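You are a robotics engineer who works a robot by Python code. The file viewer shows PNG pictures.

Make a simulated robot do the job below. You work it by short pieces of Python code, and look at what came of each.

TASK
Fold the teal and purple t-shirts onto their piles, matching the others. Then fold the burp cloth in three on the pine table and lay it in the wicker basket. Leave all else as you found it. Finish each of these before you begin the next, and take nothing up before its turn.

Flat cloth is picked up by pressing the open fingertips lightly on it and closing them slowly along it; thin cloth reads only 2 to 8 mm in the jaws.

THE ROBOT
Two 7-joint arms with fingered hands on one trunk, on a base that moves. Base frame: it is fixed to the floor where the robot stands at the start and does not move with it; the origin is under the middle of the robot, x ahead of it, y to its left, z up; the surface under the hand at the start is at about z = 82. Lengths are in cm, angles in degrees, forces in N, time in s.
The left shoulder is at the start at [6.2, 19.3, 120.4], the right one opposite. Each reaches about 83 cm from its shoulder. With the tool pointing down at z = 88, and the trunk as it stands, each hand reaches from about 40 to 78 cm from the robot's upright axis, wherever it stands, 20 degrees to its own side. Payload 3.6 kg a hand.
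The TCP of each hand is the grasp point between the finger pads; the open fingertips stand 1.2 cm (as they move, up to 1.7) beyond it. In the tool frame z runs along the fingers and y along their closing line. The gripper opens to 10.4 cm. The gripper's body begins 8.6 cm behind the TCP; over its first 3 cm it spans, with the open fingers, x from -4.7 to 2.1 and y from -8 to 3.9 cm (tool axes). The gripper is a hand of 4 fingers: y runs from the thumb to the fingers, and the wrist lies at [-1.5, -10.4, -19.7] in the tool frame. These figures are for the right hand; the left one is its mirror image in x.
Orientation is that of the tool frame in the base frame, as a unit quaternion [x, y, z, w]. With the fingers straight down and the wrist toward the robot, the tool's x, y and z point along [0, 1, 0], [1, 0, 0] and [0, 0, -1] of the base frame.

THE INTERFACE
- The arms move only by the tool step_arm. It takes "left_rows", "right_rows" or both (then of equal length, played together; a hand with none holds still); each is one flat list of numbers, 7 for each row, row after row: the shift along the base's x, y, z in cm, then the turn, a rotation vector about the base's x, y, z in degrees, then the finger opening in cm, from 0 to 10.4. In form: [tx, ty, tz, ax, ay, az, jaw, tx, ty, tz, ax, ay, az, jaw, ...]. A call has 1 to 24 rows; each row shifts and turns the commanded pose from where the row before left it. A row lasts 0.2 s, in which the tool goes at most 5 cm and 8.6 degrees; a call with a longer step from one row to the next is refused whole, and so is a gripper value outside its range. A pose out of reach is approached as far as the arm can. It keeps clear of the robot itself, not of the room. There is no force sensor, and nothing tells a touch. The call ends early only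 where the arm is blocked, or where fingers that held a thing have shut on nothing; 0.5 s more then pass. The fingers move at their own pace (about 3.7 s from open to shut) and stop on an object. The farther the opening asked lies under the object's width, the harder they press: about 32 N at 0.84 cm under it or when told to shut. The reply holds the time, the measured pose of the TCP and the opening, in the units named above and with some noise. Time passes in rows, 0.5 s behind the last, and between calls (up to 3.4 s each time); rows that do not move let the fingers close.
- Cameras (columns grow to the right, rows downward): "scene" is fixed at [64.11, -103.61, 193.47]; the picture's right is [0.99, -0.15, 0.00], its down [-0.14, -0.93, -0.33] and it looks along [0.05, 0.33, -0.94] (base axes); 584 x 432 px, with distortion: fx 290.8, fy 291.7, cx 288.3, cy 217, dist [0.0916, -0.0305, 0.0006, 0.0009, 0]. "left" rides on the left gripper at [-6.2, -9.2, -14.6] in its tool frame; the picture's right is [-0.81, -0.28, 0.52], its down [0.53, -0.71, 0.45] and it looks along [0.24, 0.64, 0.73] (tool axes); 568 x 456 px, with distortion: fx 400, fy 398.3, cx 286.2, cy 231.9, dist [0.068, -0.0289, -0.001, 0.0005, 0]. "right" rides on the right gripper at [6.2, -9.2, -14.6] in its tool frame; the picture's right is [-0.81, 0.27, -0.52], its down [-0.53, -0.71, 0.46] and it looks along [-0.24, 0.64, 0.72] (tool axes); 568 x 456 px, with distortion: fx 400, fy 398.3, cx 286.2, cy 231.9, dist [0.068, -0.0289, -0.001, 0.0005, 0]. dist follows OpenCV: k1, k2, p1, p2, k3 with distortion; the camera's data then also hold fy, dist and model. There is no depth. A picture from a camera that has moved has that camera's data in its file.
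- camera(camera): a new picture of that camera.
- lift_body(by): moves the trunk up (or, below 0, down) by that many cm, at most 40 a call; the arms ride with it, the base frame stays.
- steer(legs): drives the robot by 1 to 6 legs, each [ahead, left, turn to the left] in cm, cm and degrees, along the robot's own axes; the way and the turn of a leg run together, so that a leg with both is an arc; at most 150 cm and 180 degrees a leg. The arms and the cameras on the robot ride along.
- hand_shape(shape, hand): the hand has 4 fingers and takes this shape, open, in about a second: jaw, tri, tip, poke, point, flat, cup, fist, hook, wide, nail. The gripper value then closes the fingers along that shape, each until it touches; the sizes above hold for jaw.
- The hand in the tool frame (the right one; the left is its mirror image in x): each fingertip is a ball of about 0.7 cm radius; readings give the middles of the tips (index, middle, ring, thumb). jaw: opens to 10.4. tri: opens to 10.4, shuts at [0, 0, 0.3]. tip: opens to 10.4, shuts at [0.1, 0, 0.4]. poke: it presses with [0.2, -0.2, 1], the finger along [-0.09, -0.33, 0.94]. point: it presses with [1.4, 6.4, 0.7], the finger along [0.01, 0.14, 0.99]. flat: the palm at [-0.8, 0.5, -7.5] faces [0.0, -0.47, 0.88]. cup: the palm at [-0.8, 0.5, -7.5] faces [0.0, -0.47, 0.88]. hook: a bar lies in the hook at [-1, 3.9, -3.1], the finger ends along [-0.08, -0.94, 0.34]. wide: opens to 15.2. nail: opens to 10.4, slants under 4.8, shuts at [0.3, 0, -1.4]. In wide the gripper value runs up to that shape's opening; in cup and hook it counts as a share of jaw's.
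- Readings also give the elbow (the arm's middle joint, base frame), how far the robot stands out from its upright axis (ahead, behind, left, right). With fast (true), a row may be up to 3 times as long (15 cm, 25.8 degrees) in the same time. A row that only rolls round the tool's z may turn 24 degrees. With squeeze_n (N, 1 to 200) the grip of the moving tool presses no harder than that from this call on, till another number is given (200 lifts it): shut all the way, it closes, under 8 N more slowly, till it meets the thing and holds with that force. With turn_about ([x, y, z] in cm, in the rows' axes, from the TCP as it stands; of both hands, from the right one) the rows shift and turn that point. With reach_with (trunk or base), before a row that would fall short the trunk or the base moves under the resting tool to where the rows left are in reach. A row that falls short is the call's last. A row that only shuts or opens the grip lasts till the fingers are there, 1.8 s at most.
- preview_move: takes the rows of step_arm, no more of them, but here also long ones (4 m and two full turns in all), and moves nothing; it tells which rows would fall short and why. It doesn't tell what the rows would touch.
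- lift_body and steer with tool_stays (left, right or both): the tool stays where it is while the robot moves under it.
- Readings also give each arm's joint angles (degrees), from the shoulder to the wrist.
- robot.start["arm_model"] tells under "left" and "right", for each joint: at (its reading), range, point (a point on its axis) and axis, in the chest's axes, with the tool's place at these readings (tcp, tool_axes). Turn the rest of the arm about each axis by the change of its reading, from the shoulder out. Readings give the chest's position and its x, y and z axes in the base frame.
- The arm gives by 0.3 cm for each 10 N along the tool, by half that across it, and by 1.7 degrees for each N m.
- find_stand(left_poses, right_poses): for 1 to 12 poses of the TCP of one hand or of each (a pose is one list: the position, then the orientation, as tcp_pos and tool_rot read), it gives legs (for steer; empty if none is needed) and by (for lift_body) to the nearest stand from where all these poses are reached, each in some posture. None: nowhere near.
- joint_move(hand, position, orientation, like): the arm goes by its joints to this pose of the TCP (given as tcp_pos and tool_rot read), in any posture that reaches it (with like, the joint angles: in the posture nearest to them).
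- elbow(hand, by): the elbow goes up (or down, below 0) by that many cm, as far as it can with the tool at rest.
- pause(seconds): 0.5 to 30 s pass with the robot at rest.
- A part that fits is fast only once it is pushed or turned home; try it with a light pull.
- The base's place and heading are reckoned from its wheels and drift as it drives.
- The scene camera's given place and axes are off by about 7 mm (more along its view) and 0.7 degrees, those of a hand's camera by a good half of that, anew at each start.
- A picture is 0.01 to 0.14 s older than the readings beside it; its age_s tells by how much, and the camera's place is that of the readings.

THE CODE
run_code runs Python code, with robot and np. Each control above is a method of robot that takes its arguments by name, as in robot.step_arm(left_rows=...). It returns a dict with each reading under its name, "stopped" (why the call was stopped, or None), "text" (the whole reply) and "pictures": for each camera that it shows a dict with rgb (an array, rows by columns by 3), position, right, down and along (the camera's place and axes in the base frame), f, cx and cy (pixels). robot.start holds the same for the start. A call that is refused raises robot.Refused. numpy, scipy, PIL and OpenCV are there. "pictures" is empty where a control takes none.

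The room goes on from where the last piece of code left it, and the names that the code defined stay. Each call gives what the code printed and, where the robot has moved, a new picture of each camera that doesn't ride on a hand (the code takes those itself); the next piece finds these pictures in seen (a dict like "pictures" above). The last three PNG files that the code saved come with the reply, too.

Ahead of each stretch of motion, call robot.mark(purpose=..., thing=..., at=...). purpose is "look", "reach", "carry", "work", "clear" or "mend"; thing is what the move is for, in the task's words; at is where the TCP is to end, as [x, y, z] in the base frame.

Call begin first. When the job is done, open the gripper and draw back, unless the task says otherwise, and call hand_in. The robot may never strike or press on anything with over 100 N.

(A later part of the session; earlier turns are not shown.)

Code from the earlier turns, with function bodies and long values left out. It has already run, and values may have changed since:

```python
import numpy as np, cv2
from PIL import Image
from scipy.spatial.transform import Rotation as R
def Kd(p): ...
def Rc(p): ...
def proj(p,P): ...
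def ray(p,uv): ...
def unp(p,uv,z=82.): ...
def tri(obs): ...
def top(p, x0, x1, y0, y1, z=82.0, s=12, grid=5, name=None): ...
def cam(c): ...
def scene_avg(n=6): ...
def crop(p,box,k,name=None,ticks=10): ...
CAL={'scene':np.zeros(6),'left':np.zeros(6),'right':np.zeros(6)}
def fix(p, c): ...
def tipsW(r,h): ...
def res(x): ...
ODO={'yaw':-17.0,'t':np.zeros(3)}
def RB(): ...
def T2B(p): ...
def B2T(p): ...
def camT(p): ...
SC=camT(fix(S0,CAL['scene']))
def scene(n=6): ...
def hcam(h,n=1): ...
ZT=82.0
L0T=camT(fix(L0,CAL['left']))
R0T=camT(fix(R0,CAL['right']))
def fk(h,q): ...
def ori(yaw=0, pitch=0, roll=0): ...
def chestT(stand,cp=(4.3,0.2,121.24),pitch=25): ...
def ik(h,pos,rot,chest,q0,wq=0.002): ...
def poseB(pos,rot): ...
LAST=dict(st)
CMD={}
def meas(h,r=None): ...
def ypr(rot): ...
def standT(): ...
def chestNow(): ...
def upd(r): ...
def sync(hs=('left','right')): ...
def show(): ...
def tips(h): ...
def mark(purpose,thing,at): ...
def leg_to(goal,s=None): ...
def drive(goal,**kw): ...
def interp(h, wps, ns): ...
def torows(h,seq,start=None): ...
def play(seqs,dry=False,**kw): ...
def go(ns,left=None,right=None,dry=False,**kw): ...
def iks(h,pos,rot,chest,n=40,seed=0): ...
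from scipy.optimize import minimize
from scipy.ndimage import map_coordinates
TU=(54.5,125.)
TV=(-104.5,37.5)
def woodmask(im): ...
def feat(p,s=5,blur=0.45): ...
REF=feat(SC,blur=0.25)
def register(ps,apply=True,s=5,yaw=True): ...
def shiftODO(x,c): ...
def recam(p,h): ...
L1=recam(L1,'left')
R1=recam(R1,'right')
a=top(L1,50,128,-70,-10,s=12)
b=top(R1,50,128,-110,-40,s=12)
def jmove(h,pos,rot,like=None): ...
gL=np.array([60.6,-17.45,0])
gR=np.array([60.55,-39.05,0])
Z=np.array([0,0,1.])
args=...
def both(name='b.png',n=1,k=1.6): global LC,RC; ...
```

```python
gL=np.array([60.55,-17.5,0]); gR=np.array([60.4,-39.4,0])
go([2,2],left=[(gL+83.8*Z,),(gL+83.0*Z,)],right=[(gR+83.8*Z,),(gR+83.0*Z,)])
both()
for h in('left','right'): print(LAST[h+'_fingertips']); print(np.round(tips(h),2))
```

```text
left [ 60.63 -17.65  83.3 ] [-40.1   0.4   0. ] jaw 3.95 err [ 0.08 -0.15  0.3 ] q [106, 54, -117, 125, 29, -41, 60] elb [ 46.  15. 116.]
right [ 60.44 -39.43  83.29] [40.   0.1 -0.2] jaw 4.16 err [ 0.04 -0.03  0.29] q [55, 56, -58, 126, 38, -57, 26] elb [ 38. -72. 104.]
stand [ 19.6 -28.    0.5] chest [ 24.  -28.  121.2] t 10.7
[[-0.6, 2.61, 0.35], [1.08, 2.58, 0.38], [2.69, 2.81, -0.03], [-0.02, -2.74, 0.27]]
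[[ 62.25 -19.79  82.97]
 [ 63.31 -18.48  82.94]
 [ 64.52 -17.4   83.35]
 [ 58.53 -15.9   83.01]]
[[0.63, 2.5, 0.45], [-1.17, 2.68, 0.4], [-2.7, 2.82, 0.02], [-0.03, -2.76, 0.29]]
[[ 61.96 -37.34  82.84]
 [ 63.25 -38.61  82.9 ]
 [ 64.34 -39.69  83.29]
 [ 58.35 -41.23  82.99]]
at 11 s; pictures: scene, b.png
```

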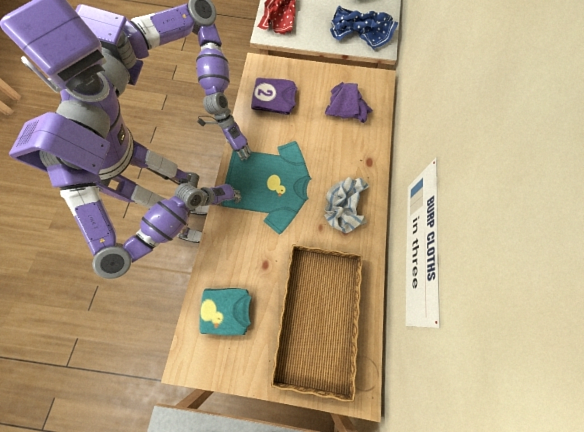

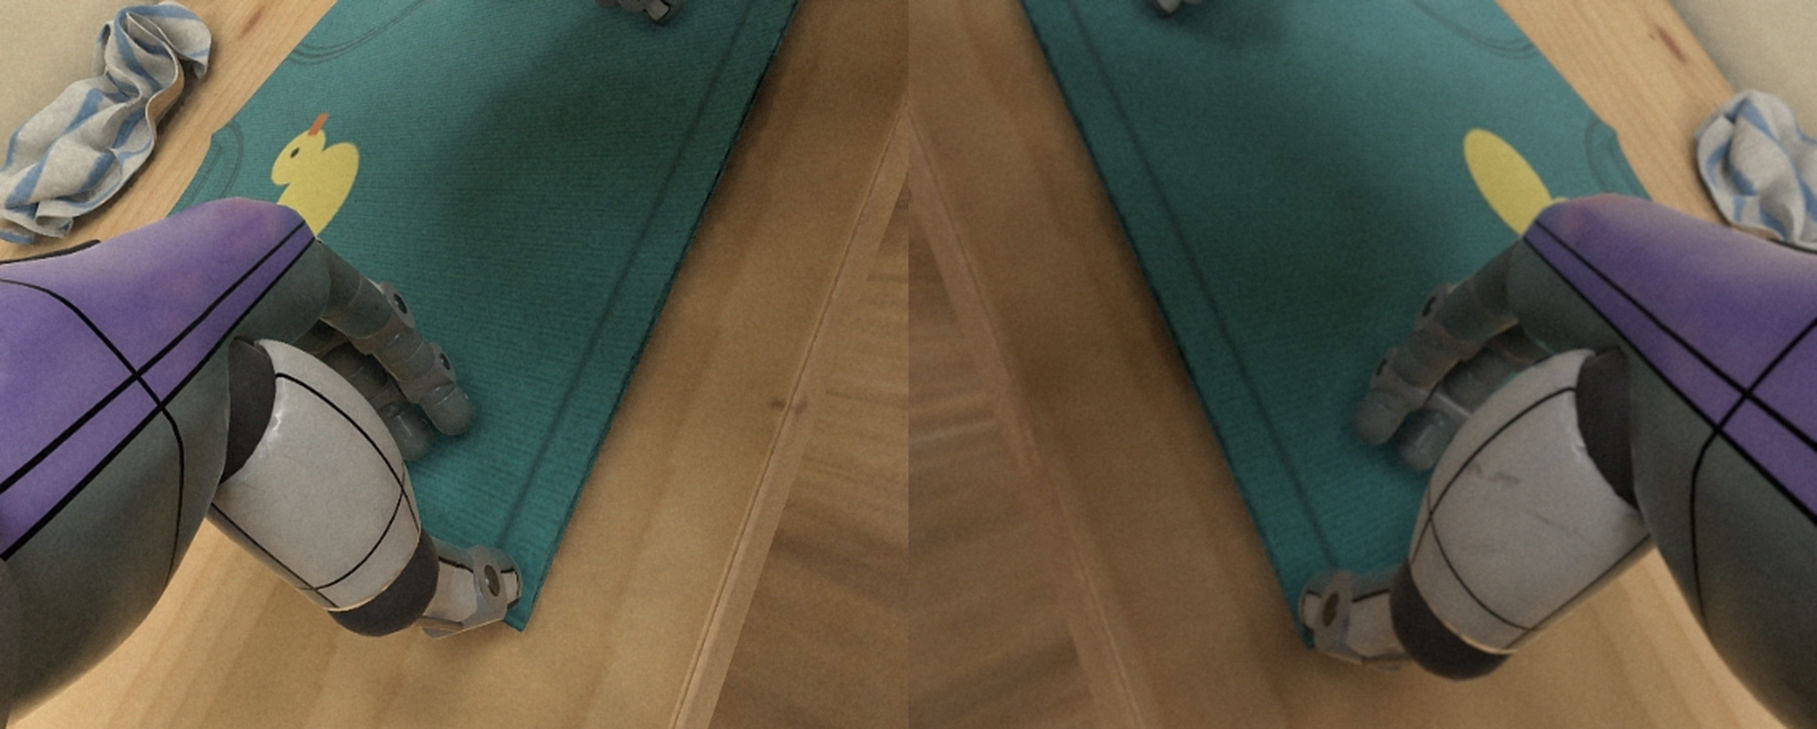

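```python
def ty(h): return CMD[h][1].apply([0,1,0])*[1,1,0]
mark('work','teal t-shirt',gL+87*Z)
a={h:CMD[h][0]+1.7*ty(h)+0.08*Z for h in CMD}
go([9,3],**{h:[(a[h],None,0),(a[h],None,0)] for h in a})
both('a.png')
go([4],**{h:[(a[h]+4*Z,None,0)] for h in a})
both('b.png')
for h in('left','right'): print(LAST[h+'_fingertips'])
```

```text
left [ 61.94 -18.65  83.25] [-40.1   0.1   0.1] jaw 0.64 err [ 0.09 -0.06  0.17] q [106, 51, -116, 122, 31, -40, 59] elb [ 47.  14. 116.]
right [ 61.66 -38.35  83.26] [40.   0.3 -0.1] jaw 0.51 err [-0.04 -0.04  0.18] q [57, 52, -58, 124, 38, -58, 25] elb [ 39. -70. 103.]
stand [ 19.6 -28.    0.5] chest [ 24.  -28.1 121.2] t 13.4
left [ 61.91 -18.66  87.05] [-40.  -0.   0.] jaw 0.09 err [ 0.06 -0.06 -0.03] q [112, 52, -115, 127, 38, -43, 56] elb [ 46.  15. 118.]
right [ 61.73 -38.35  87.11] [40.   0.2 -0.1] jaw 0.47 err [ 0.02 -0.04  0.03] q [60, 54, -56, 128, 43, -64, 26] elb [ 40. -71. 105.]
stand [ 19.6 -28.    0.5] chest [ 24.1 -28.  121.2] t 15.0
[[-0.62, 1.01, 0.44], [1.17, 0.7, 0.31], [2.75, 0.23, -0.03], [-0.07, 0.01, -0.04]]
[[0.54, 0.96, 0.39], [-1.07, 0.72, 0.16], [-2.69, 0.41, -0.03], [0.15, 0.07, -0.1]]
at 15 s; pictures: scene, a.png, b.png
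```

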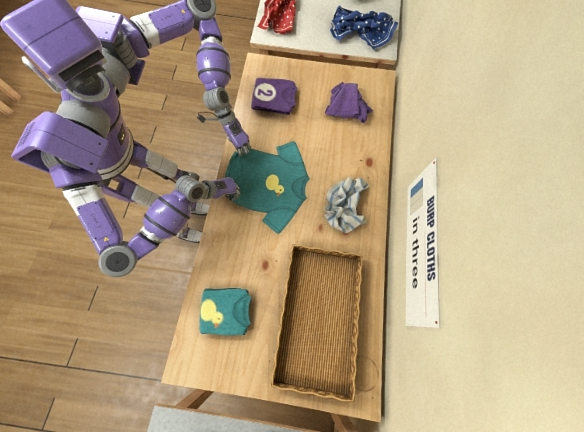

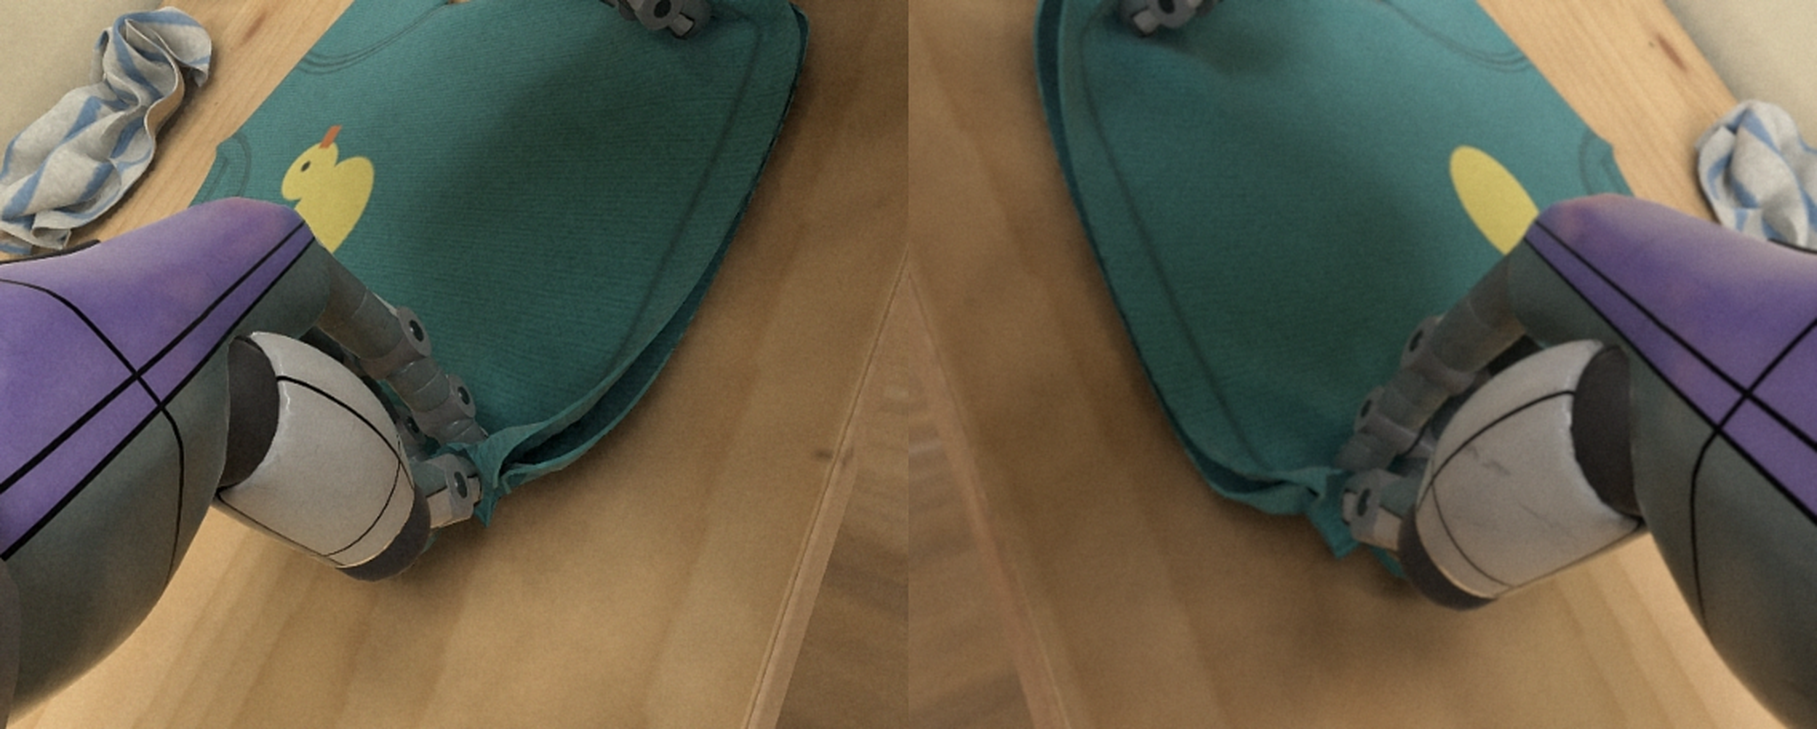

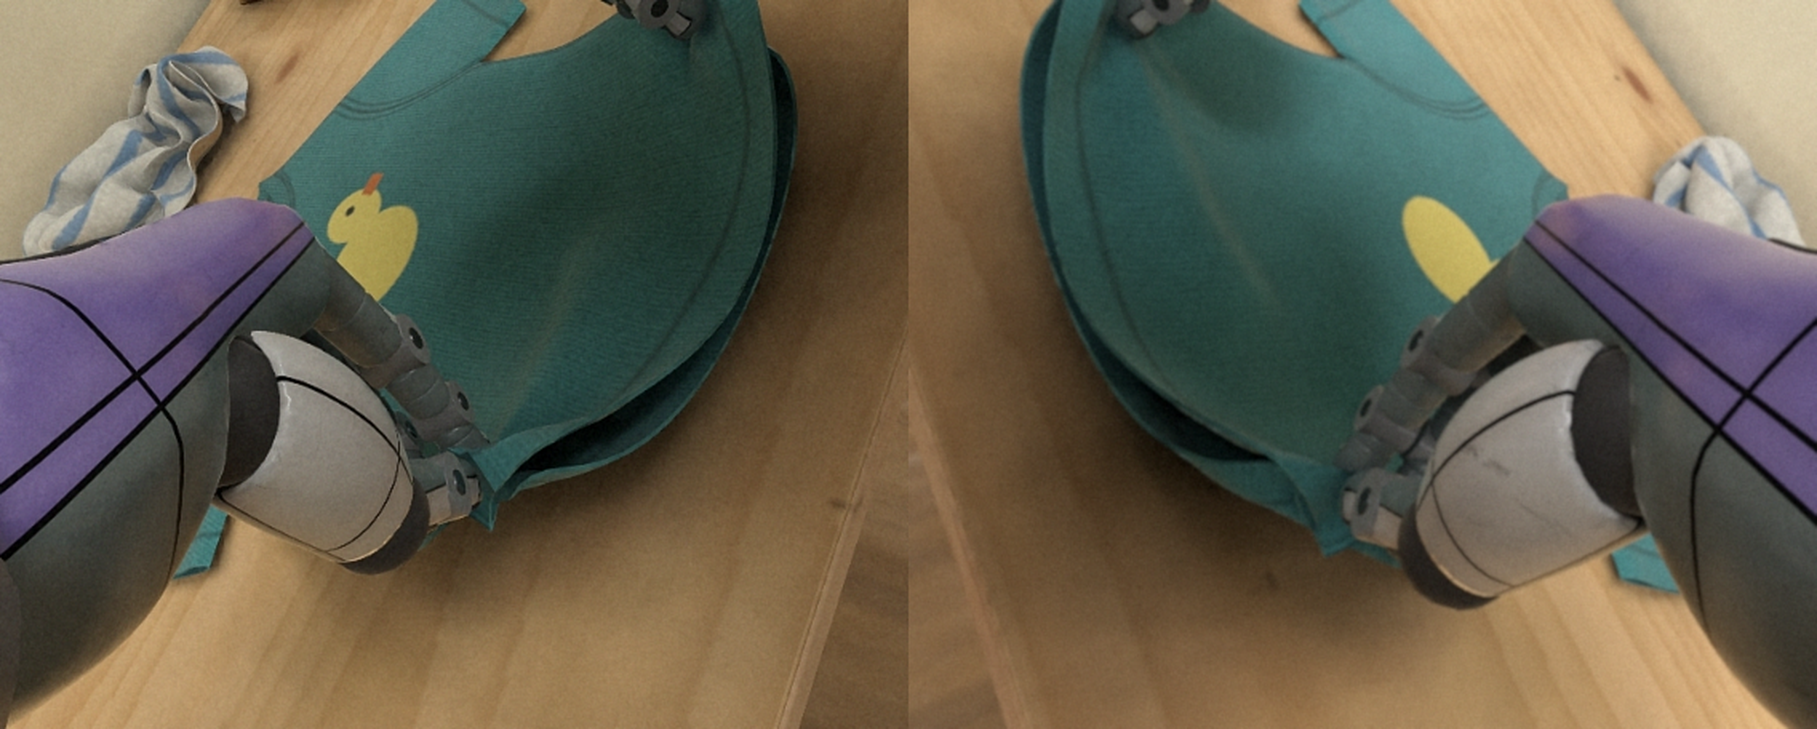

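```python
vc=-28.5
def sym(u,hw,z,yaw,jaw=None,pitch=0,vc_=None):
    c=vc if vc_ is None else vc_
    return ((u,c+hw,z),ori(-yaw,pitch),jaw),((u,c-hw,z),ori(yaw,pitch),jaw)
def gosym(ns,pts,**kw):
    w=[sym(*p) for p in pts]; return go(ns,left=[x[0] for x in w],right=[x[1] for x in w],**kw)
pts=[(64,10.4,97,40),(64,10.6,110,40),(61,10.6,120,40)]
gosym([4,5,5],pts,dry=True)
mark('work','teal t-shirt',(61,-18,120))
gosym([4,5,5],pts)
both('b.png'); S=scene(); crop(S,(130,90,390,290),5,'a.png',ticks=20)
```

```text
left rows 14 max step 2.7 0.0
right rows 14 max step 2.7 0.0
every row is in reach
left fingertips at the last pose, as now bent (base frame): [[53.6, -35.4, 119.5], [54.9, -34.2, 119.7], [55.9, -33.0, 120.0], [53.5, -34.3, 120.1]]
right fingertips at the last pose, as now bent (base frame): [[48.0, -53.5, 119.6], [48.4, -55.2, 119.8], [48.8, -56.8, 120.0], [47.3, -54.4, 120.1]]
left [ 60.94 -17.98 119.97] [-40.1  -0.    0. ] jaw 0.08 err [-0.06 -0.08 -0.03] q [153, 55, -94, 122, 105, -68, 31] elb [ 42.  15. 133.]
right [ 60.95 -39.12 120.  ] [40.  -0.1 -0.1] jaw 0.45 err [-0.05 -0.02  0.  ] q [110, 46, -41, 123, 90, -100, 34] elb [ 49. -68. 120.]
stand [ 19.6 -28.    0.5] chest [ 24.  -28.1 121.2] t 18.4
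at 20 s; pictures: scene, b.png, a.png
```

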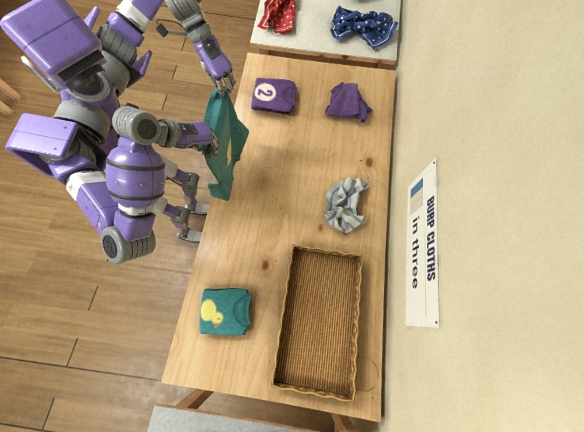

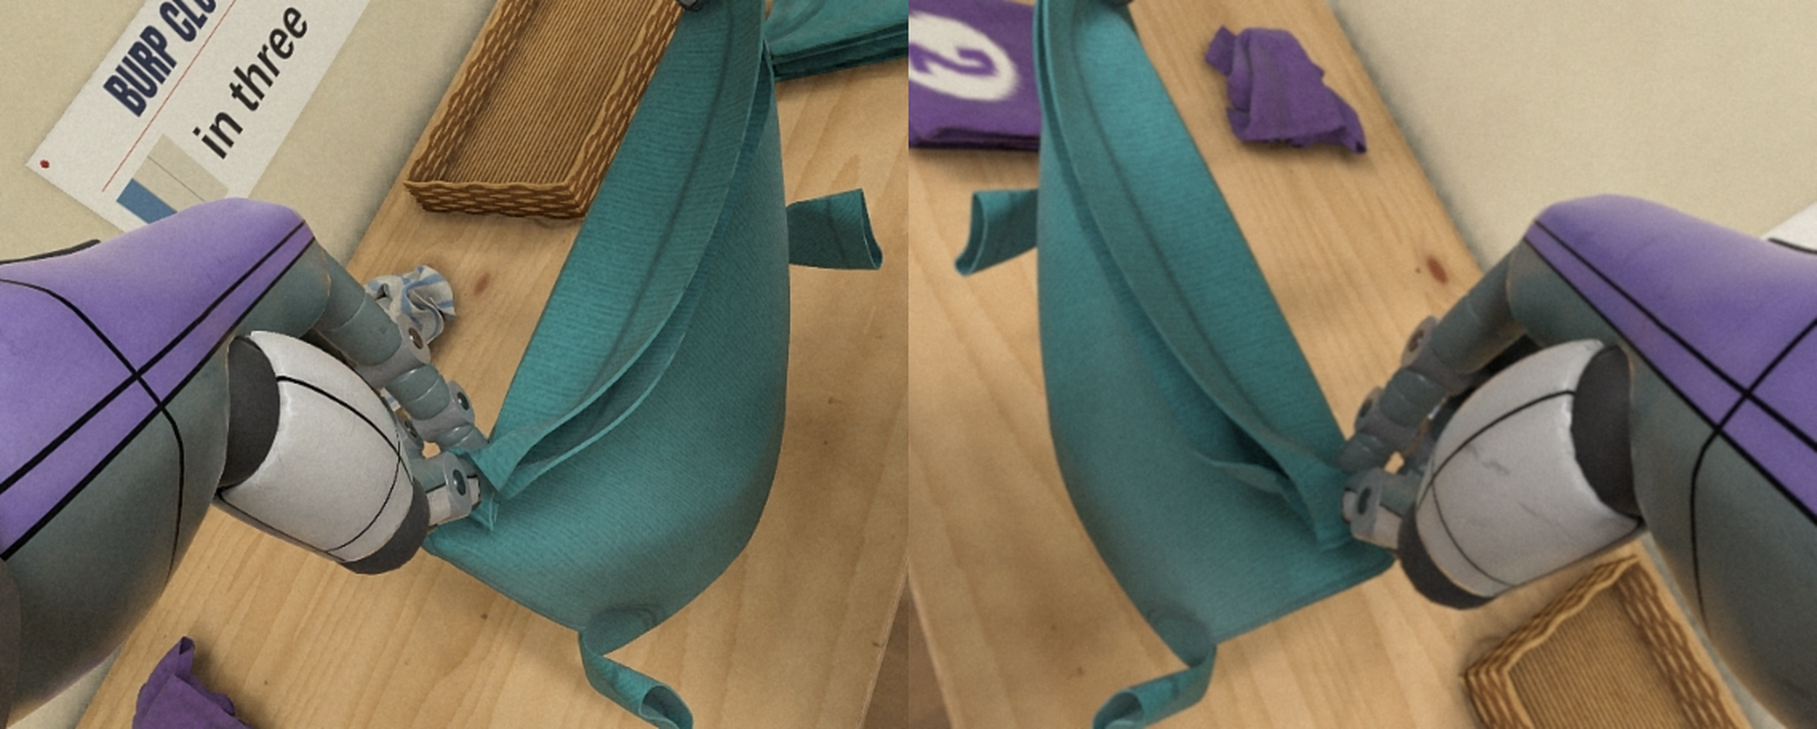

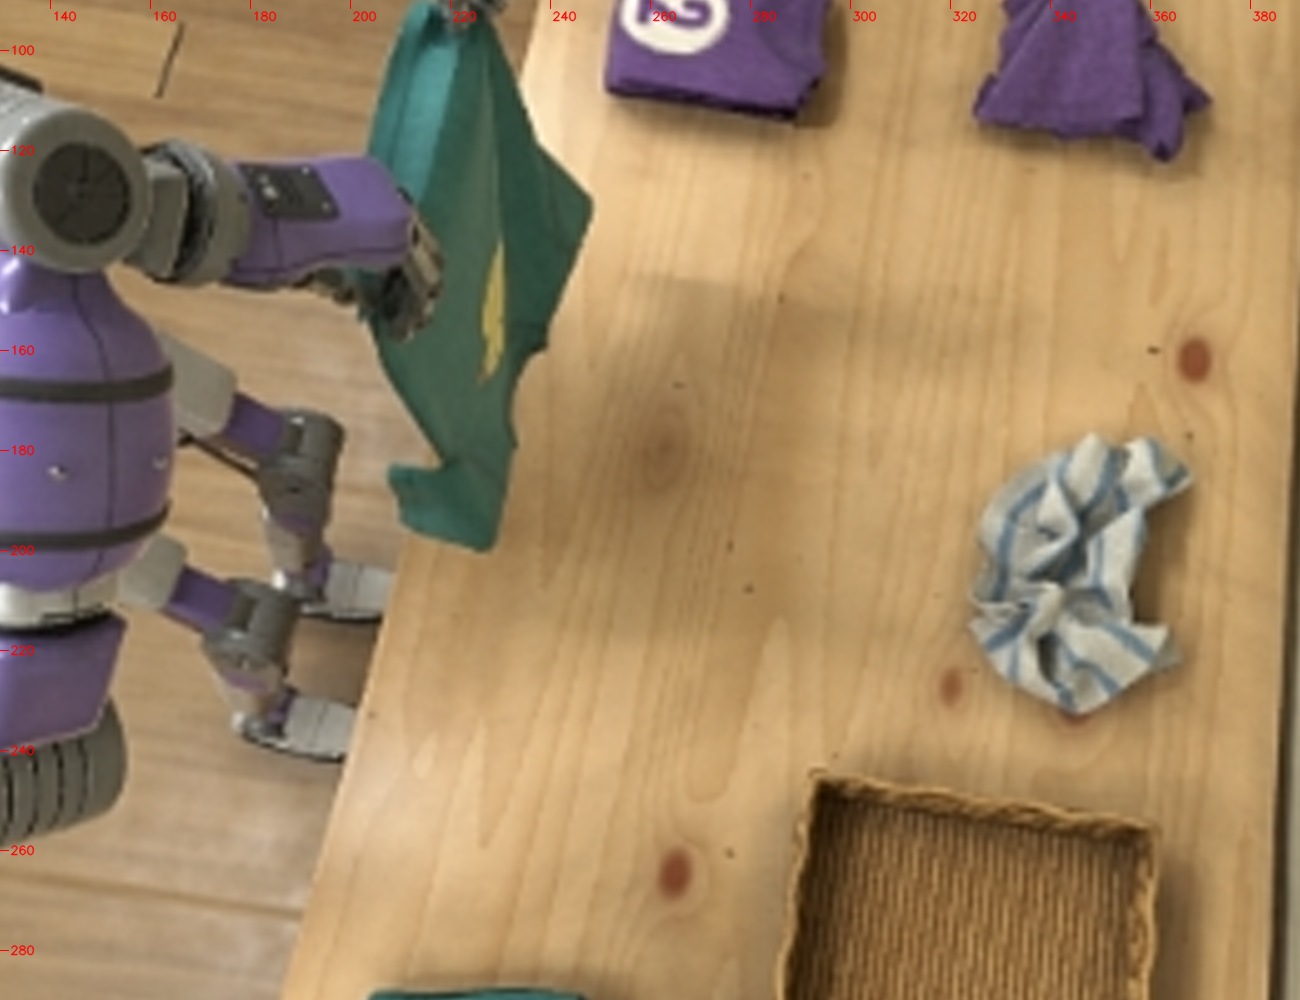

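```python
def at_v(p,uv,v):
    d=ray(p,uv)[0]; return p['position']+d*(v-p['position'][1])/d[1]
print(at_v(S,(239.5,160),-23.9),at_v(S,(233,179),-33.1))
print('sleeve R top',tri([(S,(228.5,200)),(LC,(881/1.6,266/1.6))]),'low',tri([(S,(207.5,183.5)),(LC,(862/1.6,189/1.6))]))
print('sleeve L',tri([(S,(248.5,131)),(RC,((960-909)/1.6,273/1.6))]))
f2=feat(S,blur=0.25)
w=REF[1]+f2[1]; REF=((REF[0]*REF[1]+f2[0]*f2[1])/np.maximum(w,1e-6),(w>0).astype('f4'),REF[2],REF[3])
register([LC],False);register([RC],False)
crop(LC,(240,40,568,456),3,'b.png',ticks=20)
```

```text
[ 63.74747055 -23.9         89.51282803] [ 63.24136748 -33.1         90.64398392]
sleeve R top (array([ 61.31337083, -43.61175045,  92.15316101]), [array([-7.2,  1.6]), array([-30.,   8.])]) low (array([ 58.6046257 , -42.01444386, 103.40843998]), [array([-0.1,  0. ]), array([-0.5,  0.2])])
sleeve L (array([62.39593923, -4.34603641, 80.24684051]), [array([-0.2,  1.2]), array([-0.7, -4. ])])
reg [ 0.05  0.3  -0.5 ] ncc 0.81 n 14174 c [ 93. -17.]
reg [ 0.38  0.09 -0.  ] ncc 0.9 n 20268 c [99. -5.]
at 20 s; pictures: b.png
```

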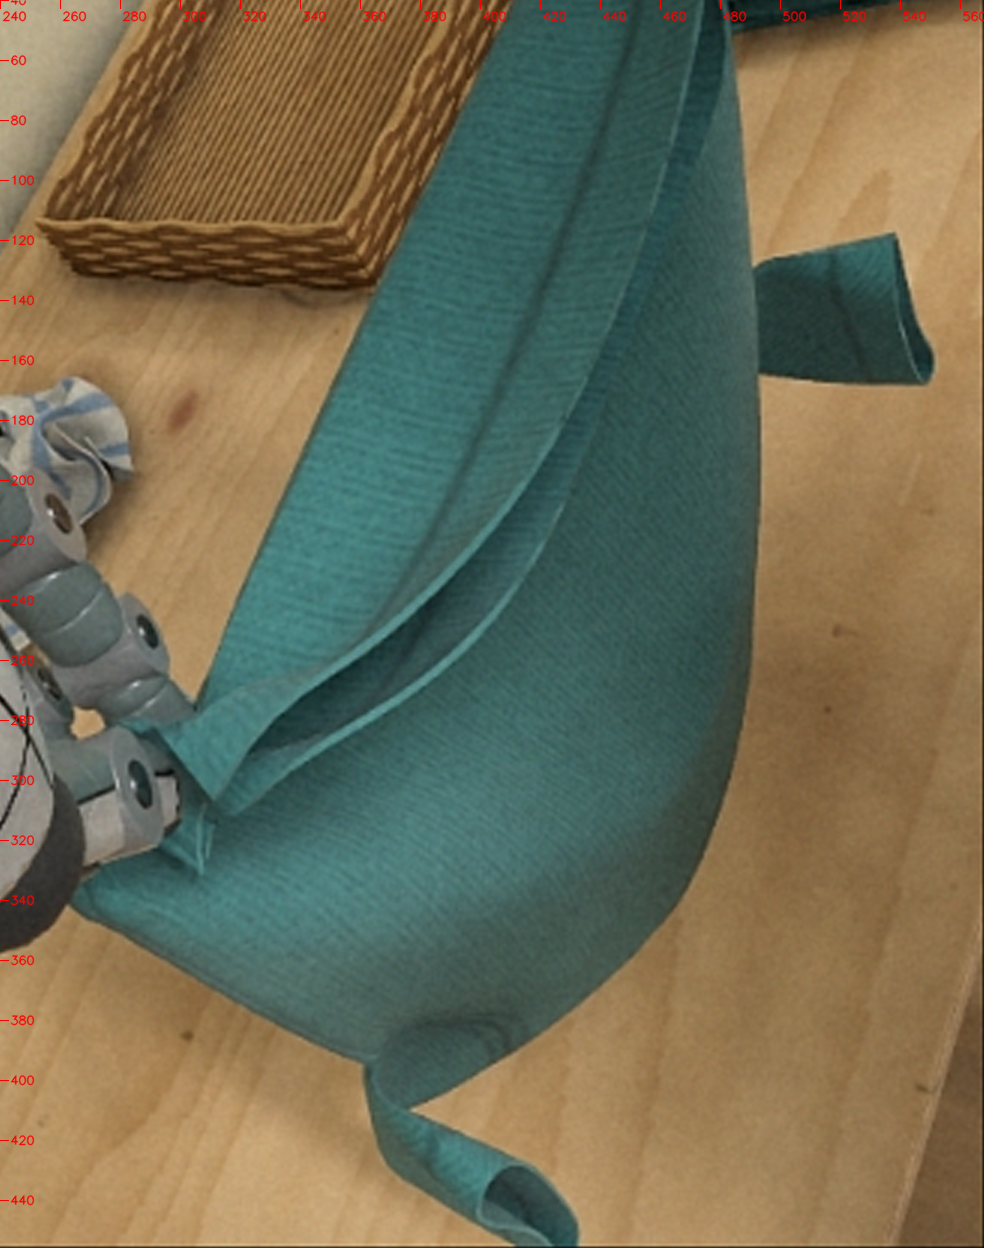

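```python
pts=[(56.5,10.7,114.5,40),(58.5,10.7,111.6,40),(64,10.7,110,40),(72,10.7,103.5,40)]
r=gosym([4,2,3,5],pts,dry=True)
if 'every row' in r['text']:
    mark('work','teal t-shirt',(89,-18,85))
    gosym([4,2,3,5],pts)
    both('b.png'); S=scene(); crop(S,(130,90,390,290),5,'a.png',ticks=20)
```

```text
left rows 14 max step 2.52 0.0
right rows 14 max step 2.52 0.0
every row is in reach
left fingertips at the last pose, as now bent (base frame): [[64.1, -38.5, 103.0], [65.5, -37.3, 103.1], [66.4, -36.1, 103.4], [64.1, -37.4, 103.5]]
right fingertips at the last pose, as now bent (base frame): [[58.5, -56.8, 103.1], [58.9, -58.5, 103.3], [59.3, -60.1, 103.5], [57.8, -57.7, 103.6]]
left [ 72.04 -17.9  103.4 ] [-40.1  -0.   -0.1] jaw 0.08 err [ 0.04 -0.1  -0.1 ] q [130, 49, -104, 109, 84, -49, 24] elb [ 48.  13. 126.]
right [ 72.03 -39.27 103.43] [40.1 -0.2  0.1] jaw 0.45 err [ 0.03 -0.07 -0.07] q [88, 45, -50, 110, 68, -80, 15] elb [ 48. -68. 111.]
stand [ 19.6 -28.    0.5] chest [ 24.1 -28.  121.2] t 23.2
at 24 s; pictures: scene, b.png, a.png
```

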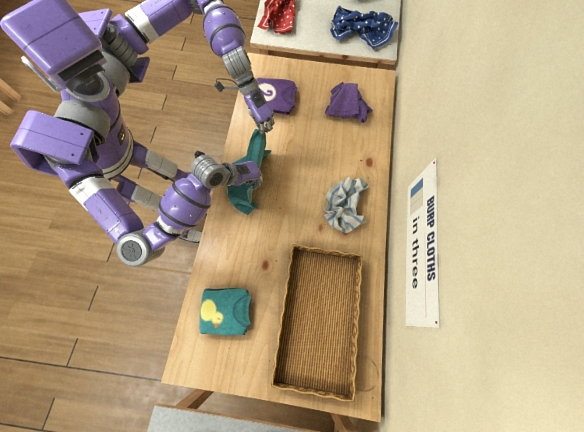

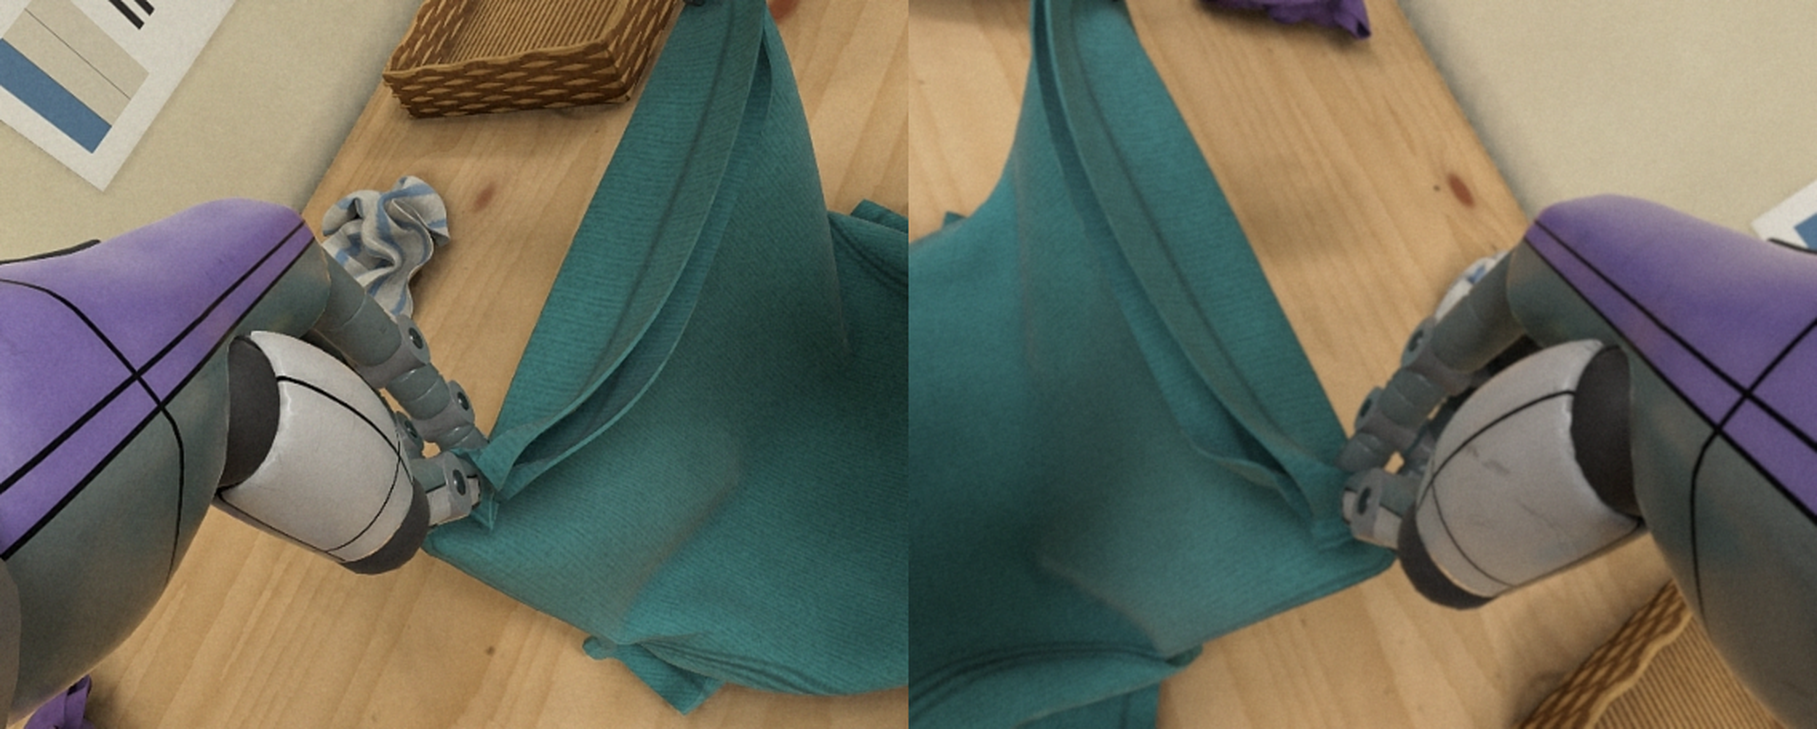

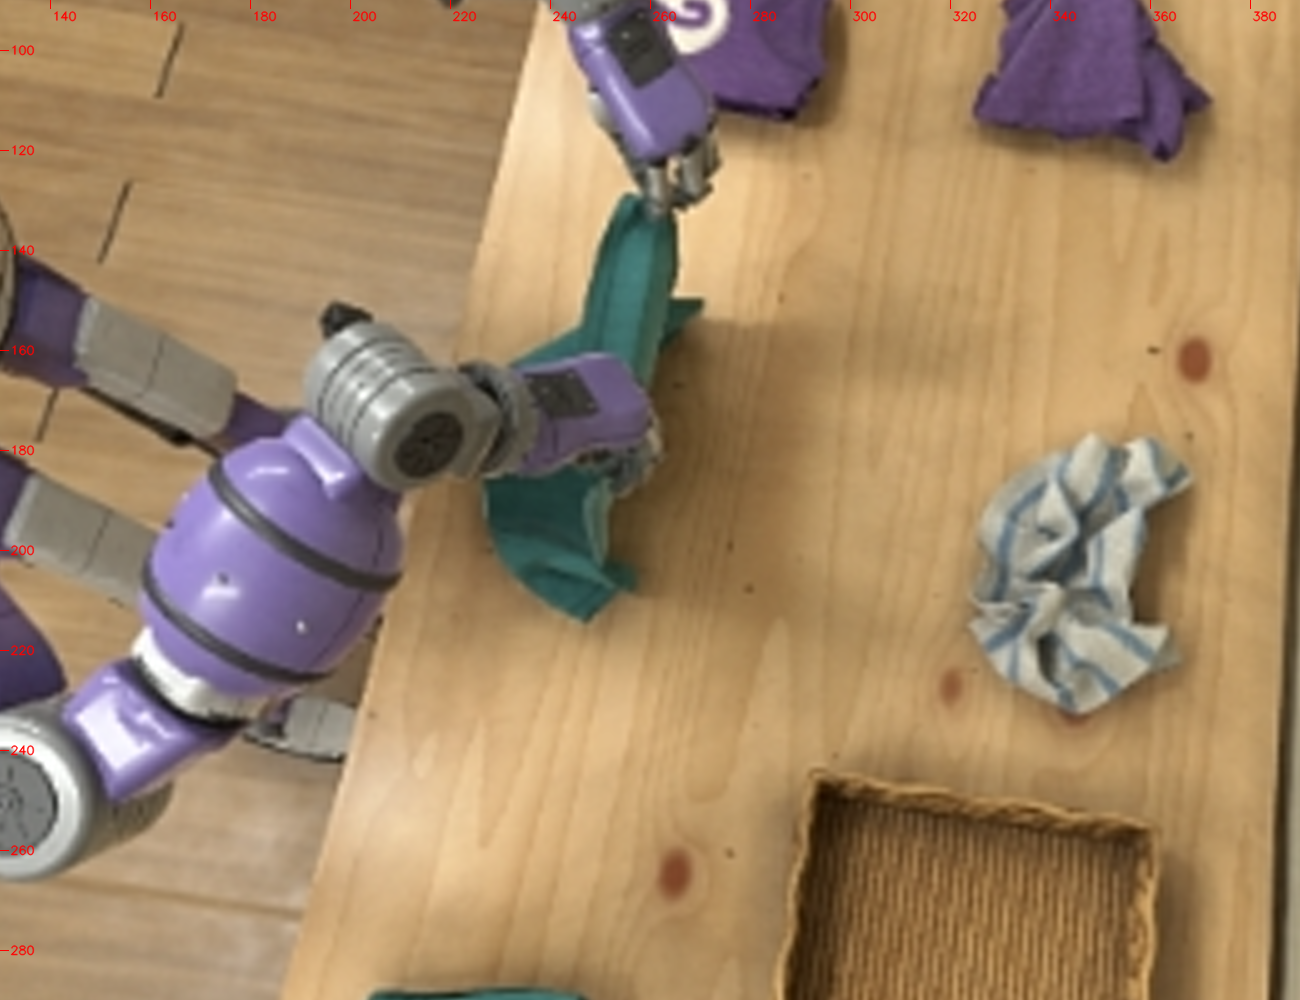

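```python
Image.fromarray(np.hstack([top(S,50,90,-55,0,s=14),top(LC,50,90,-55,0,s=14)])).save('a.png')
Image.fromarray(np.hstack([crop(LC,(330,280,568,456),4,ticks=20),crop(RC,(0,280,238,456),4,ticks=20)])).save('b.png')
crop(S,(210,140,290,225),11,'c.png')
```

```text
at 24 s; pictures: a.png, b.png, c.png
```

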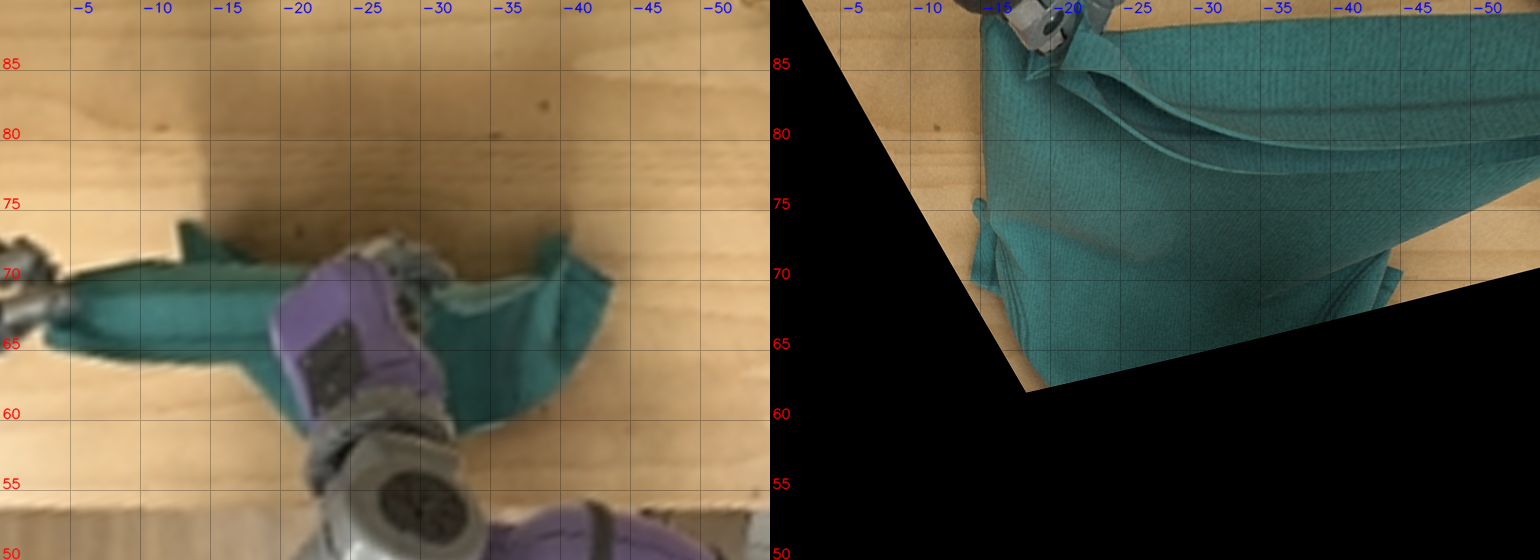

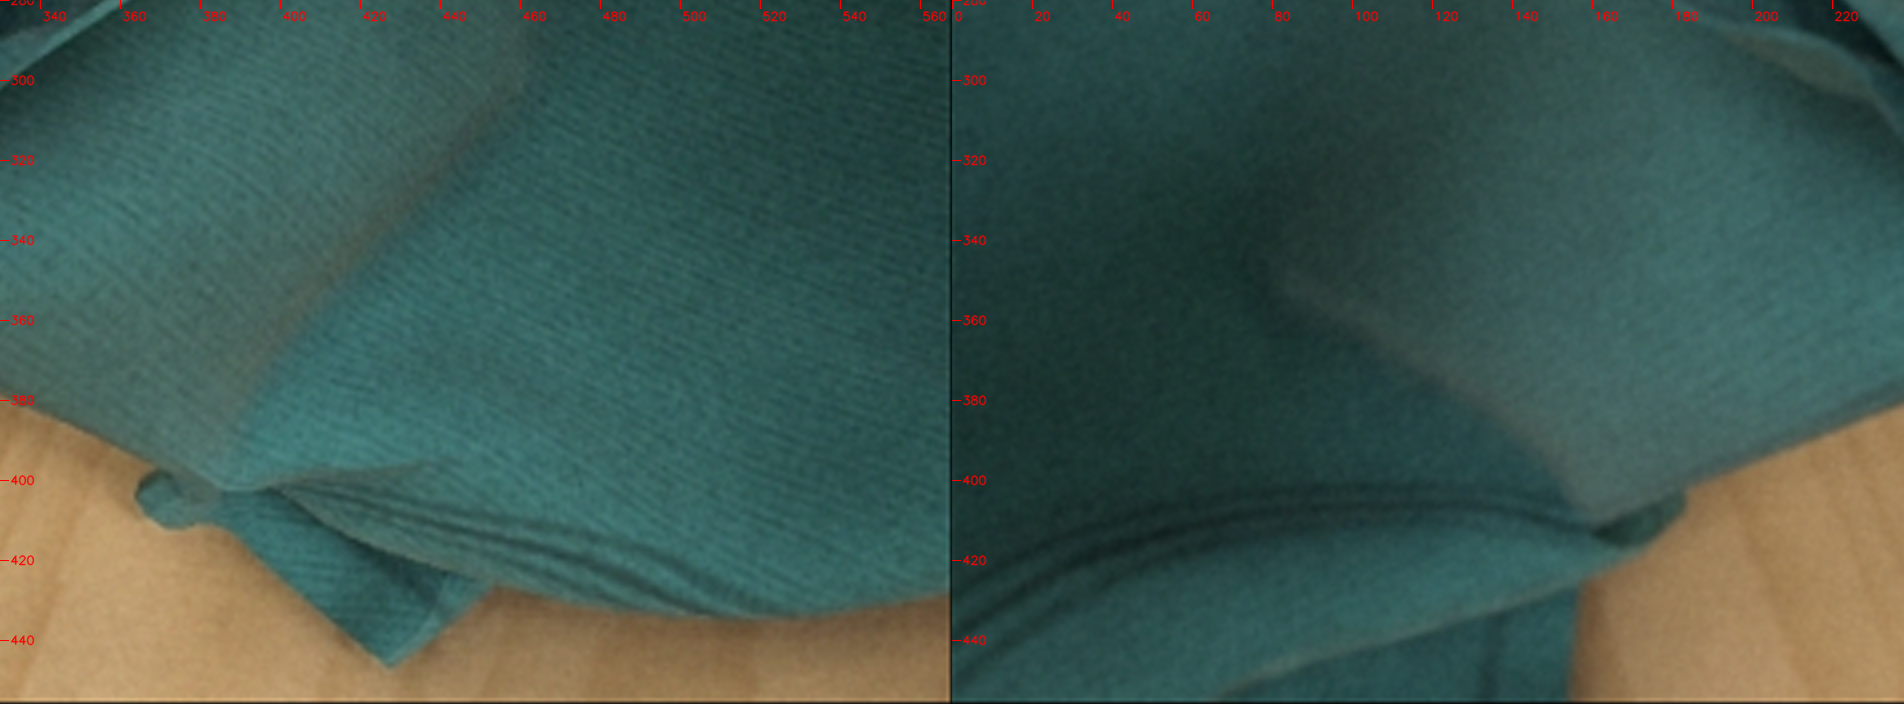

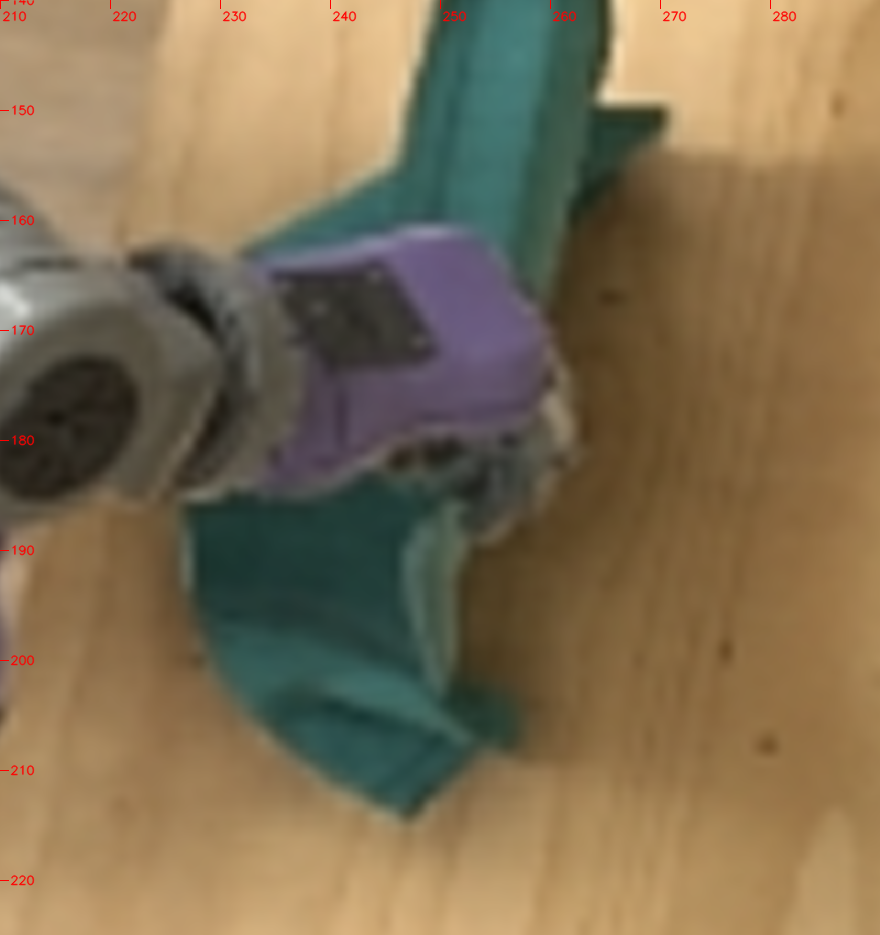

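```python
pts=[(81,10.7,96,38),(88,10.8,88,35),(90,10.8,85,35)]
r=gosym([5,5,3],pts,dry=True)
if 'every row' in r['text']:
    gosym([5,5,3],pts)
    both('b.png'); S=scene(); top(S,50,105,-60,5,s=16,name='a.png')
```

```text
left rows 13 max step 2.45 0.6
right rows 13 max step 2.45 0.6
every row is in reach
left fingertips at the last pose, as now bent (base frame): [[81.5, -43.6, 84.6], [82.7, -42.3, 84.7], [83.6, -41.0, 85.0], [81.3, -42.5, 85.1]]
right fingertips at the last pose, as now bent (base frame): [[75.8, -62.2, 84.6], [76.0, -63.9, 84.8], [76.3, -65.5, 85.0], [75.0, -63.0, 85.1]]
left [ 89.98 -17.84  84.95] [-35.3  -0.1  -0.1] jaw 0.08 err [-0.02 -0.14 -0.05] q [100, 15, -93, 36, 101, -39, -22] elb [ 55.  -3. 112.]
right [ 89.97 -39.28  84.99] [35. -0.  0.] jaw 0.45 err [-0.03  0.02 -0.01] q [88, 15, -53, 40, 65, -52, -22] elb [ 54. -53. 108.]
stand [ 19.6 -28.    0.5] chest [ 24.  -28.1 121.3] t 27.3
at 27 s; pictures: scene, b.png, a.png
```

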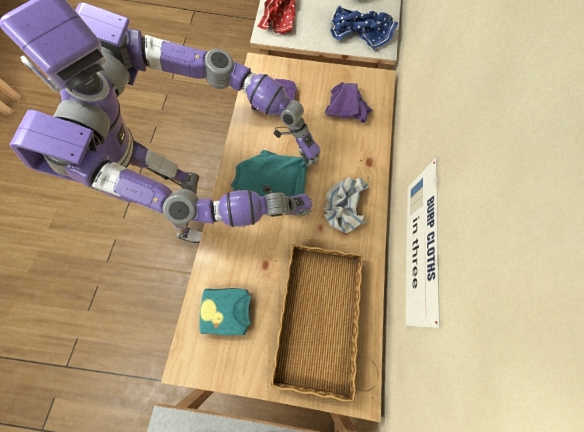

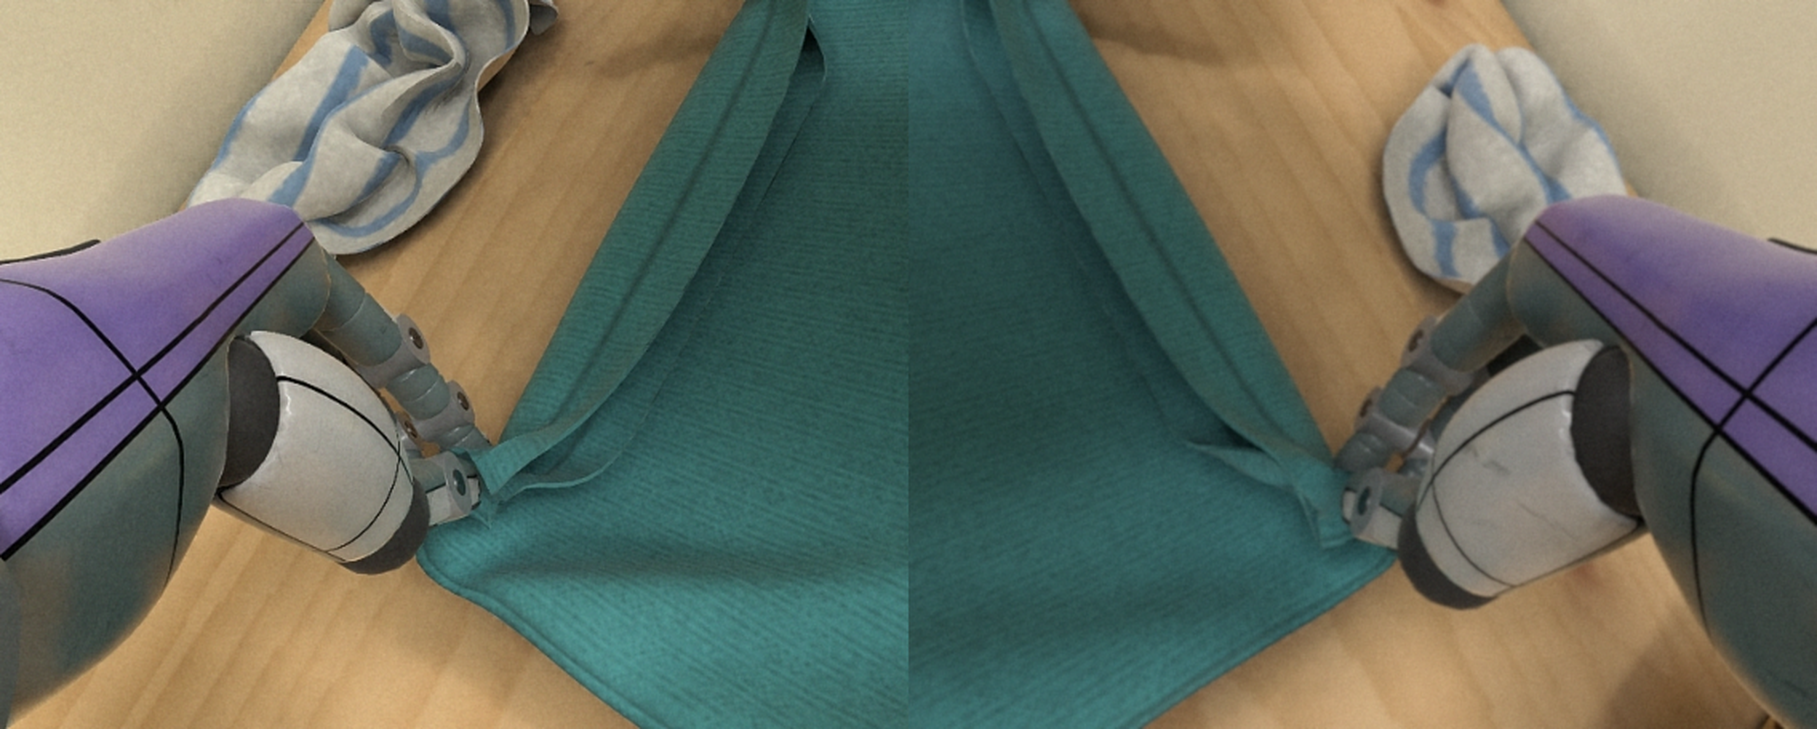

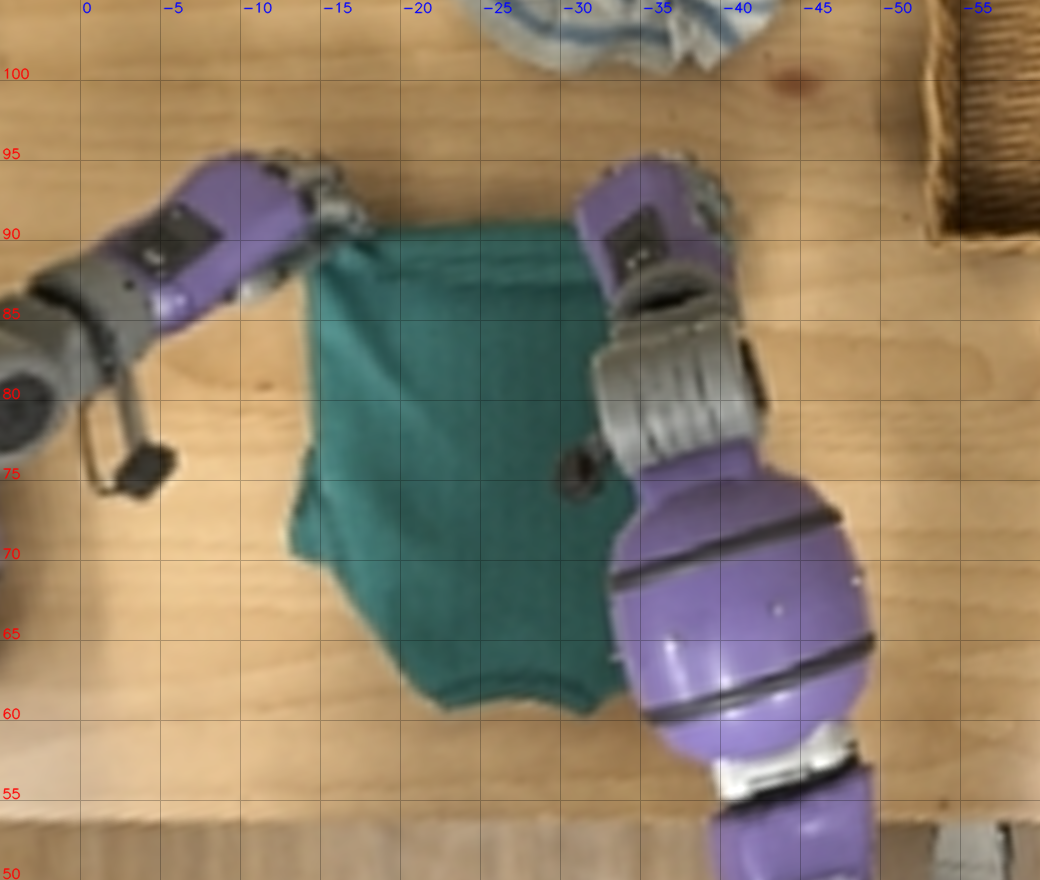

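```python
mark('clear','teal t-shirt',(92.5,-16,88))
gosym([5,4],[(90.5,11.0,85,35,3.0),(92.5,12,88,35,4.0)])
both('b.png'); S=scene(); top(S,50,105,-60,5,s=16,name='a.png')
```

```text
left [ 92.1  -16.72  87.41] [-35.2  -0.1  -0.1] jaw 3.77 err [-0.4  -0.22 -0.59] q [102, 4, -87, 10, 109, -47, -41] elb [ 56.  -9. 114.]
right [ 92.46 -40.5   88.  ] [35.   0.   0.2] jaw 3.77 err [-0.04  0.    0.  ] q [97, 8, -50, 20, 70, -53, -36] elb [ 56. -49. 112.]
stand [ 19.6 -28.    0.5] chest [ 24.  -28.  121.2] t 30.2
at 30 s; pictures: scene, b.png, a.png
```

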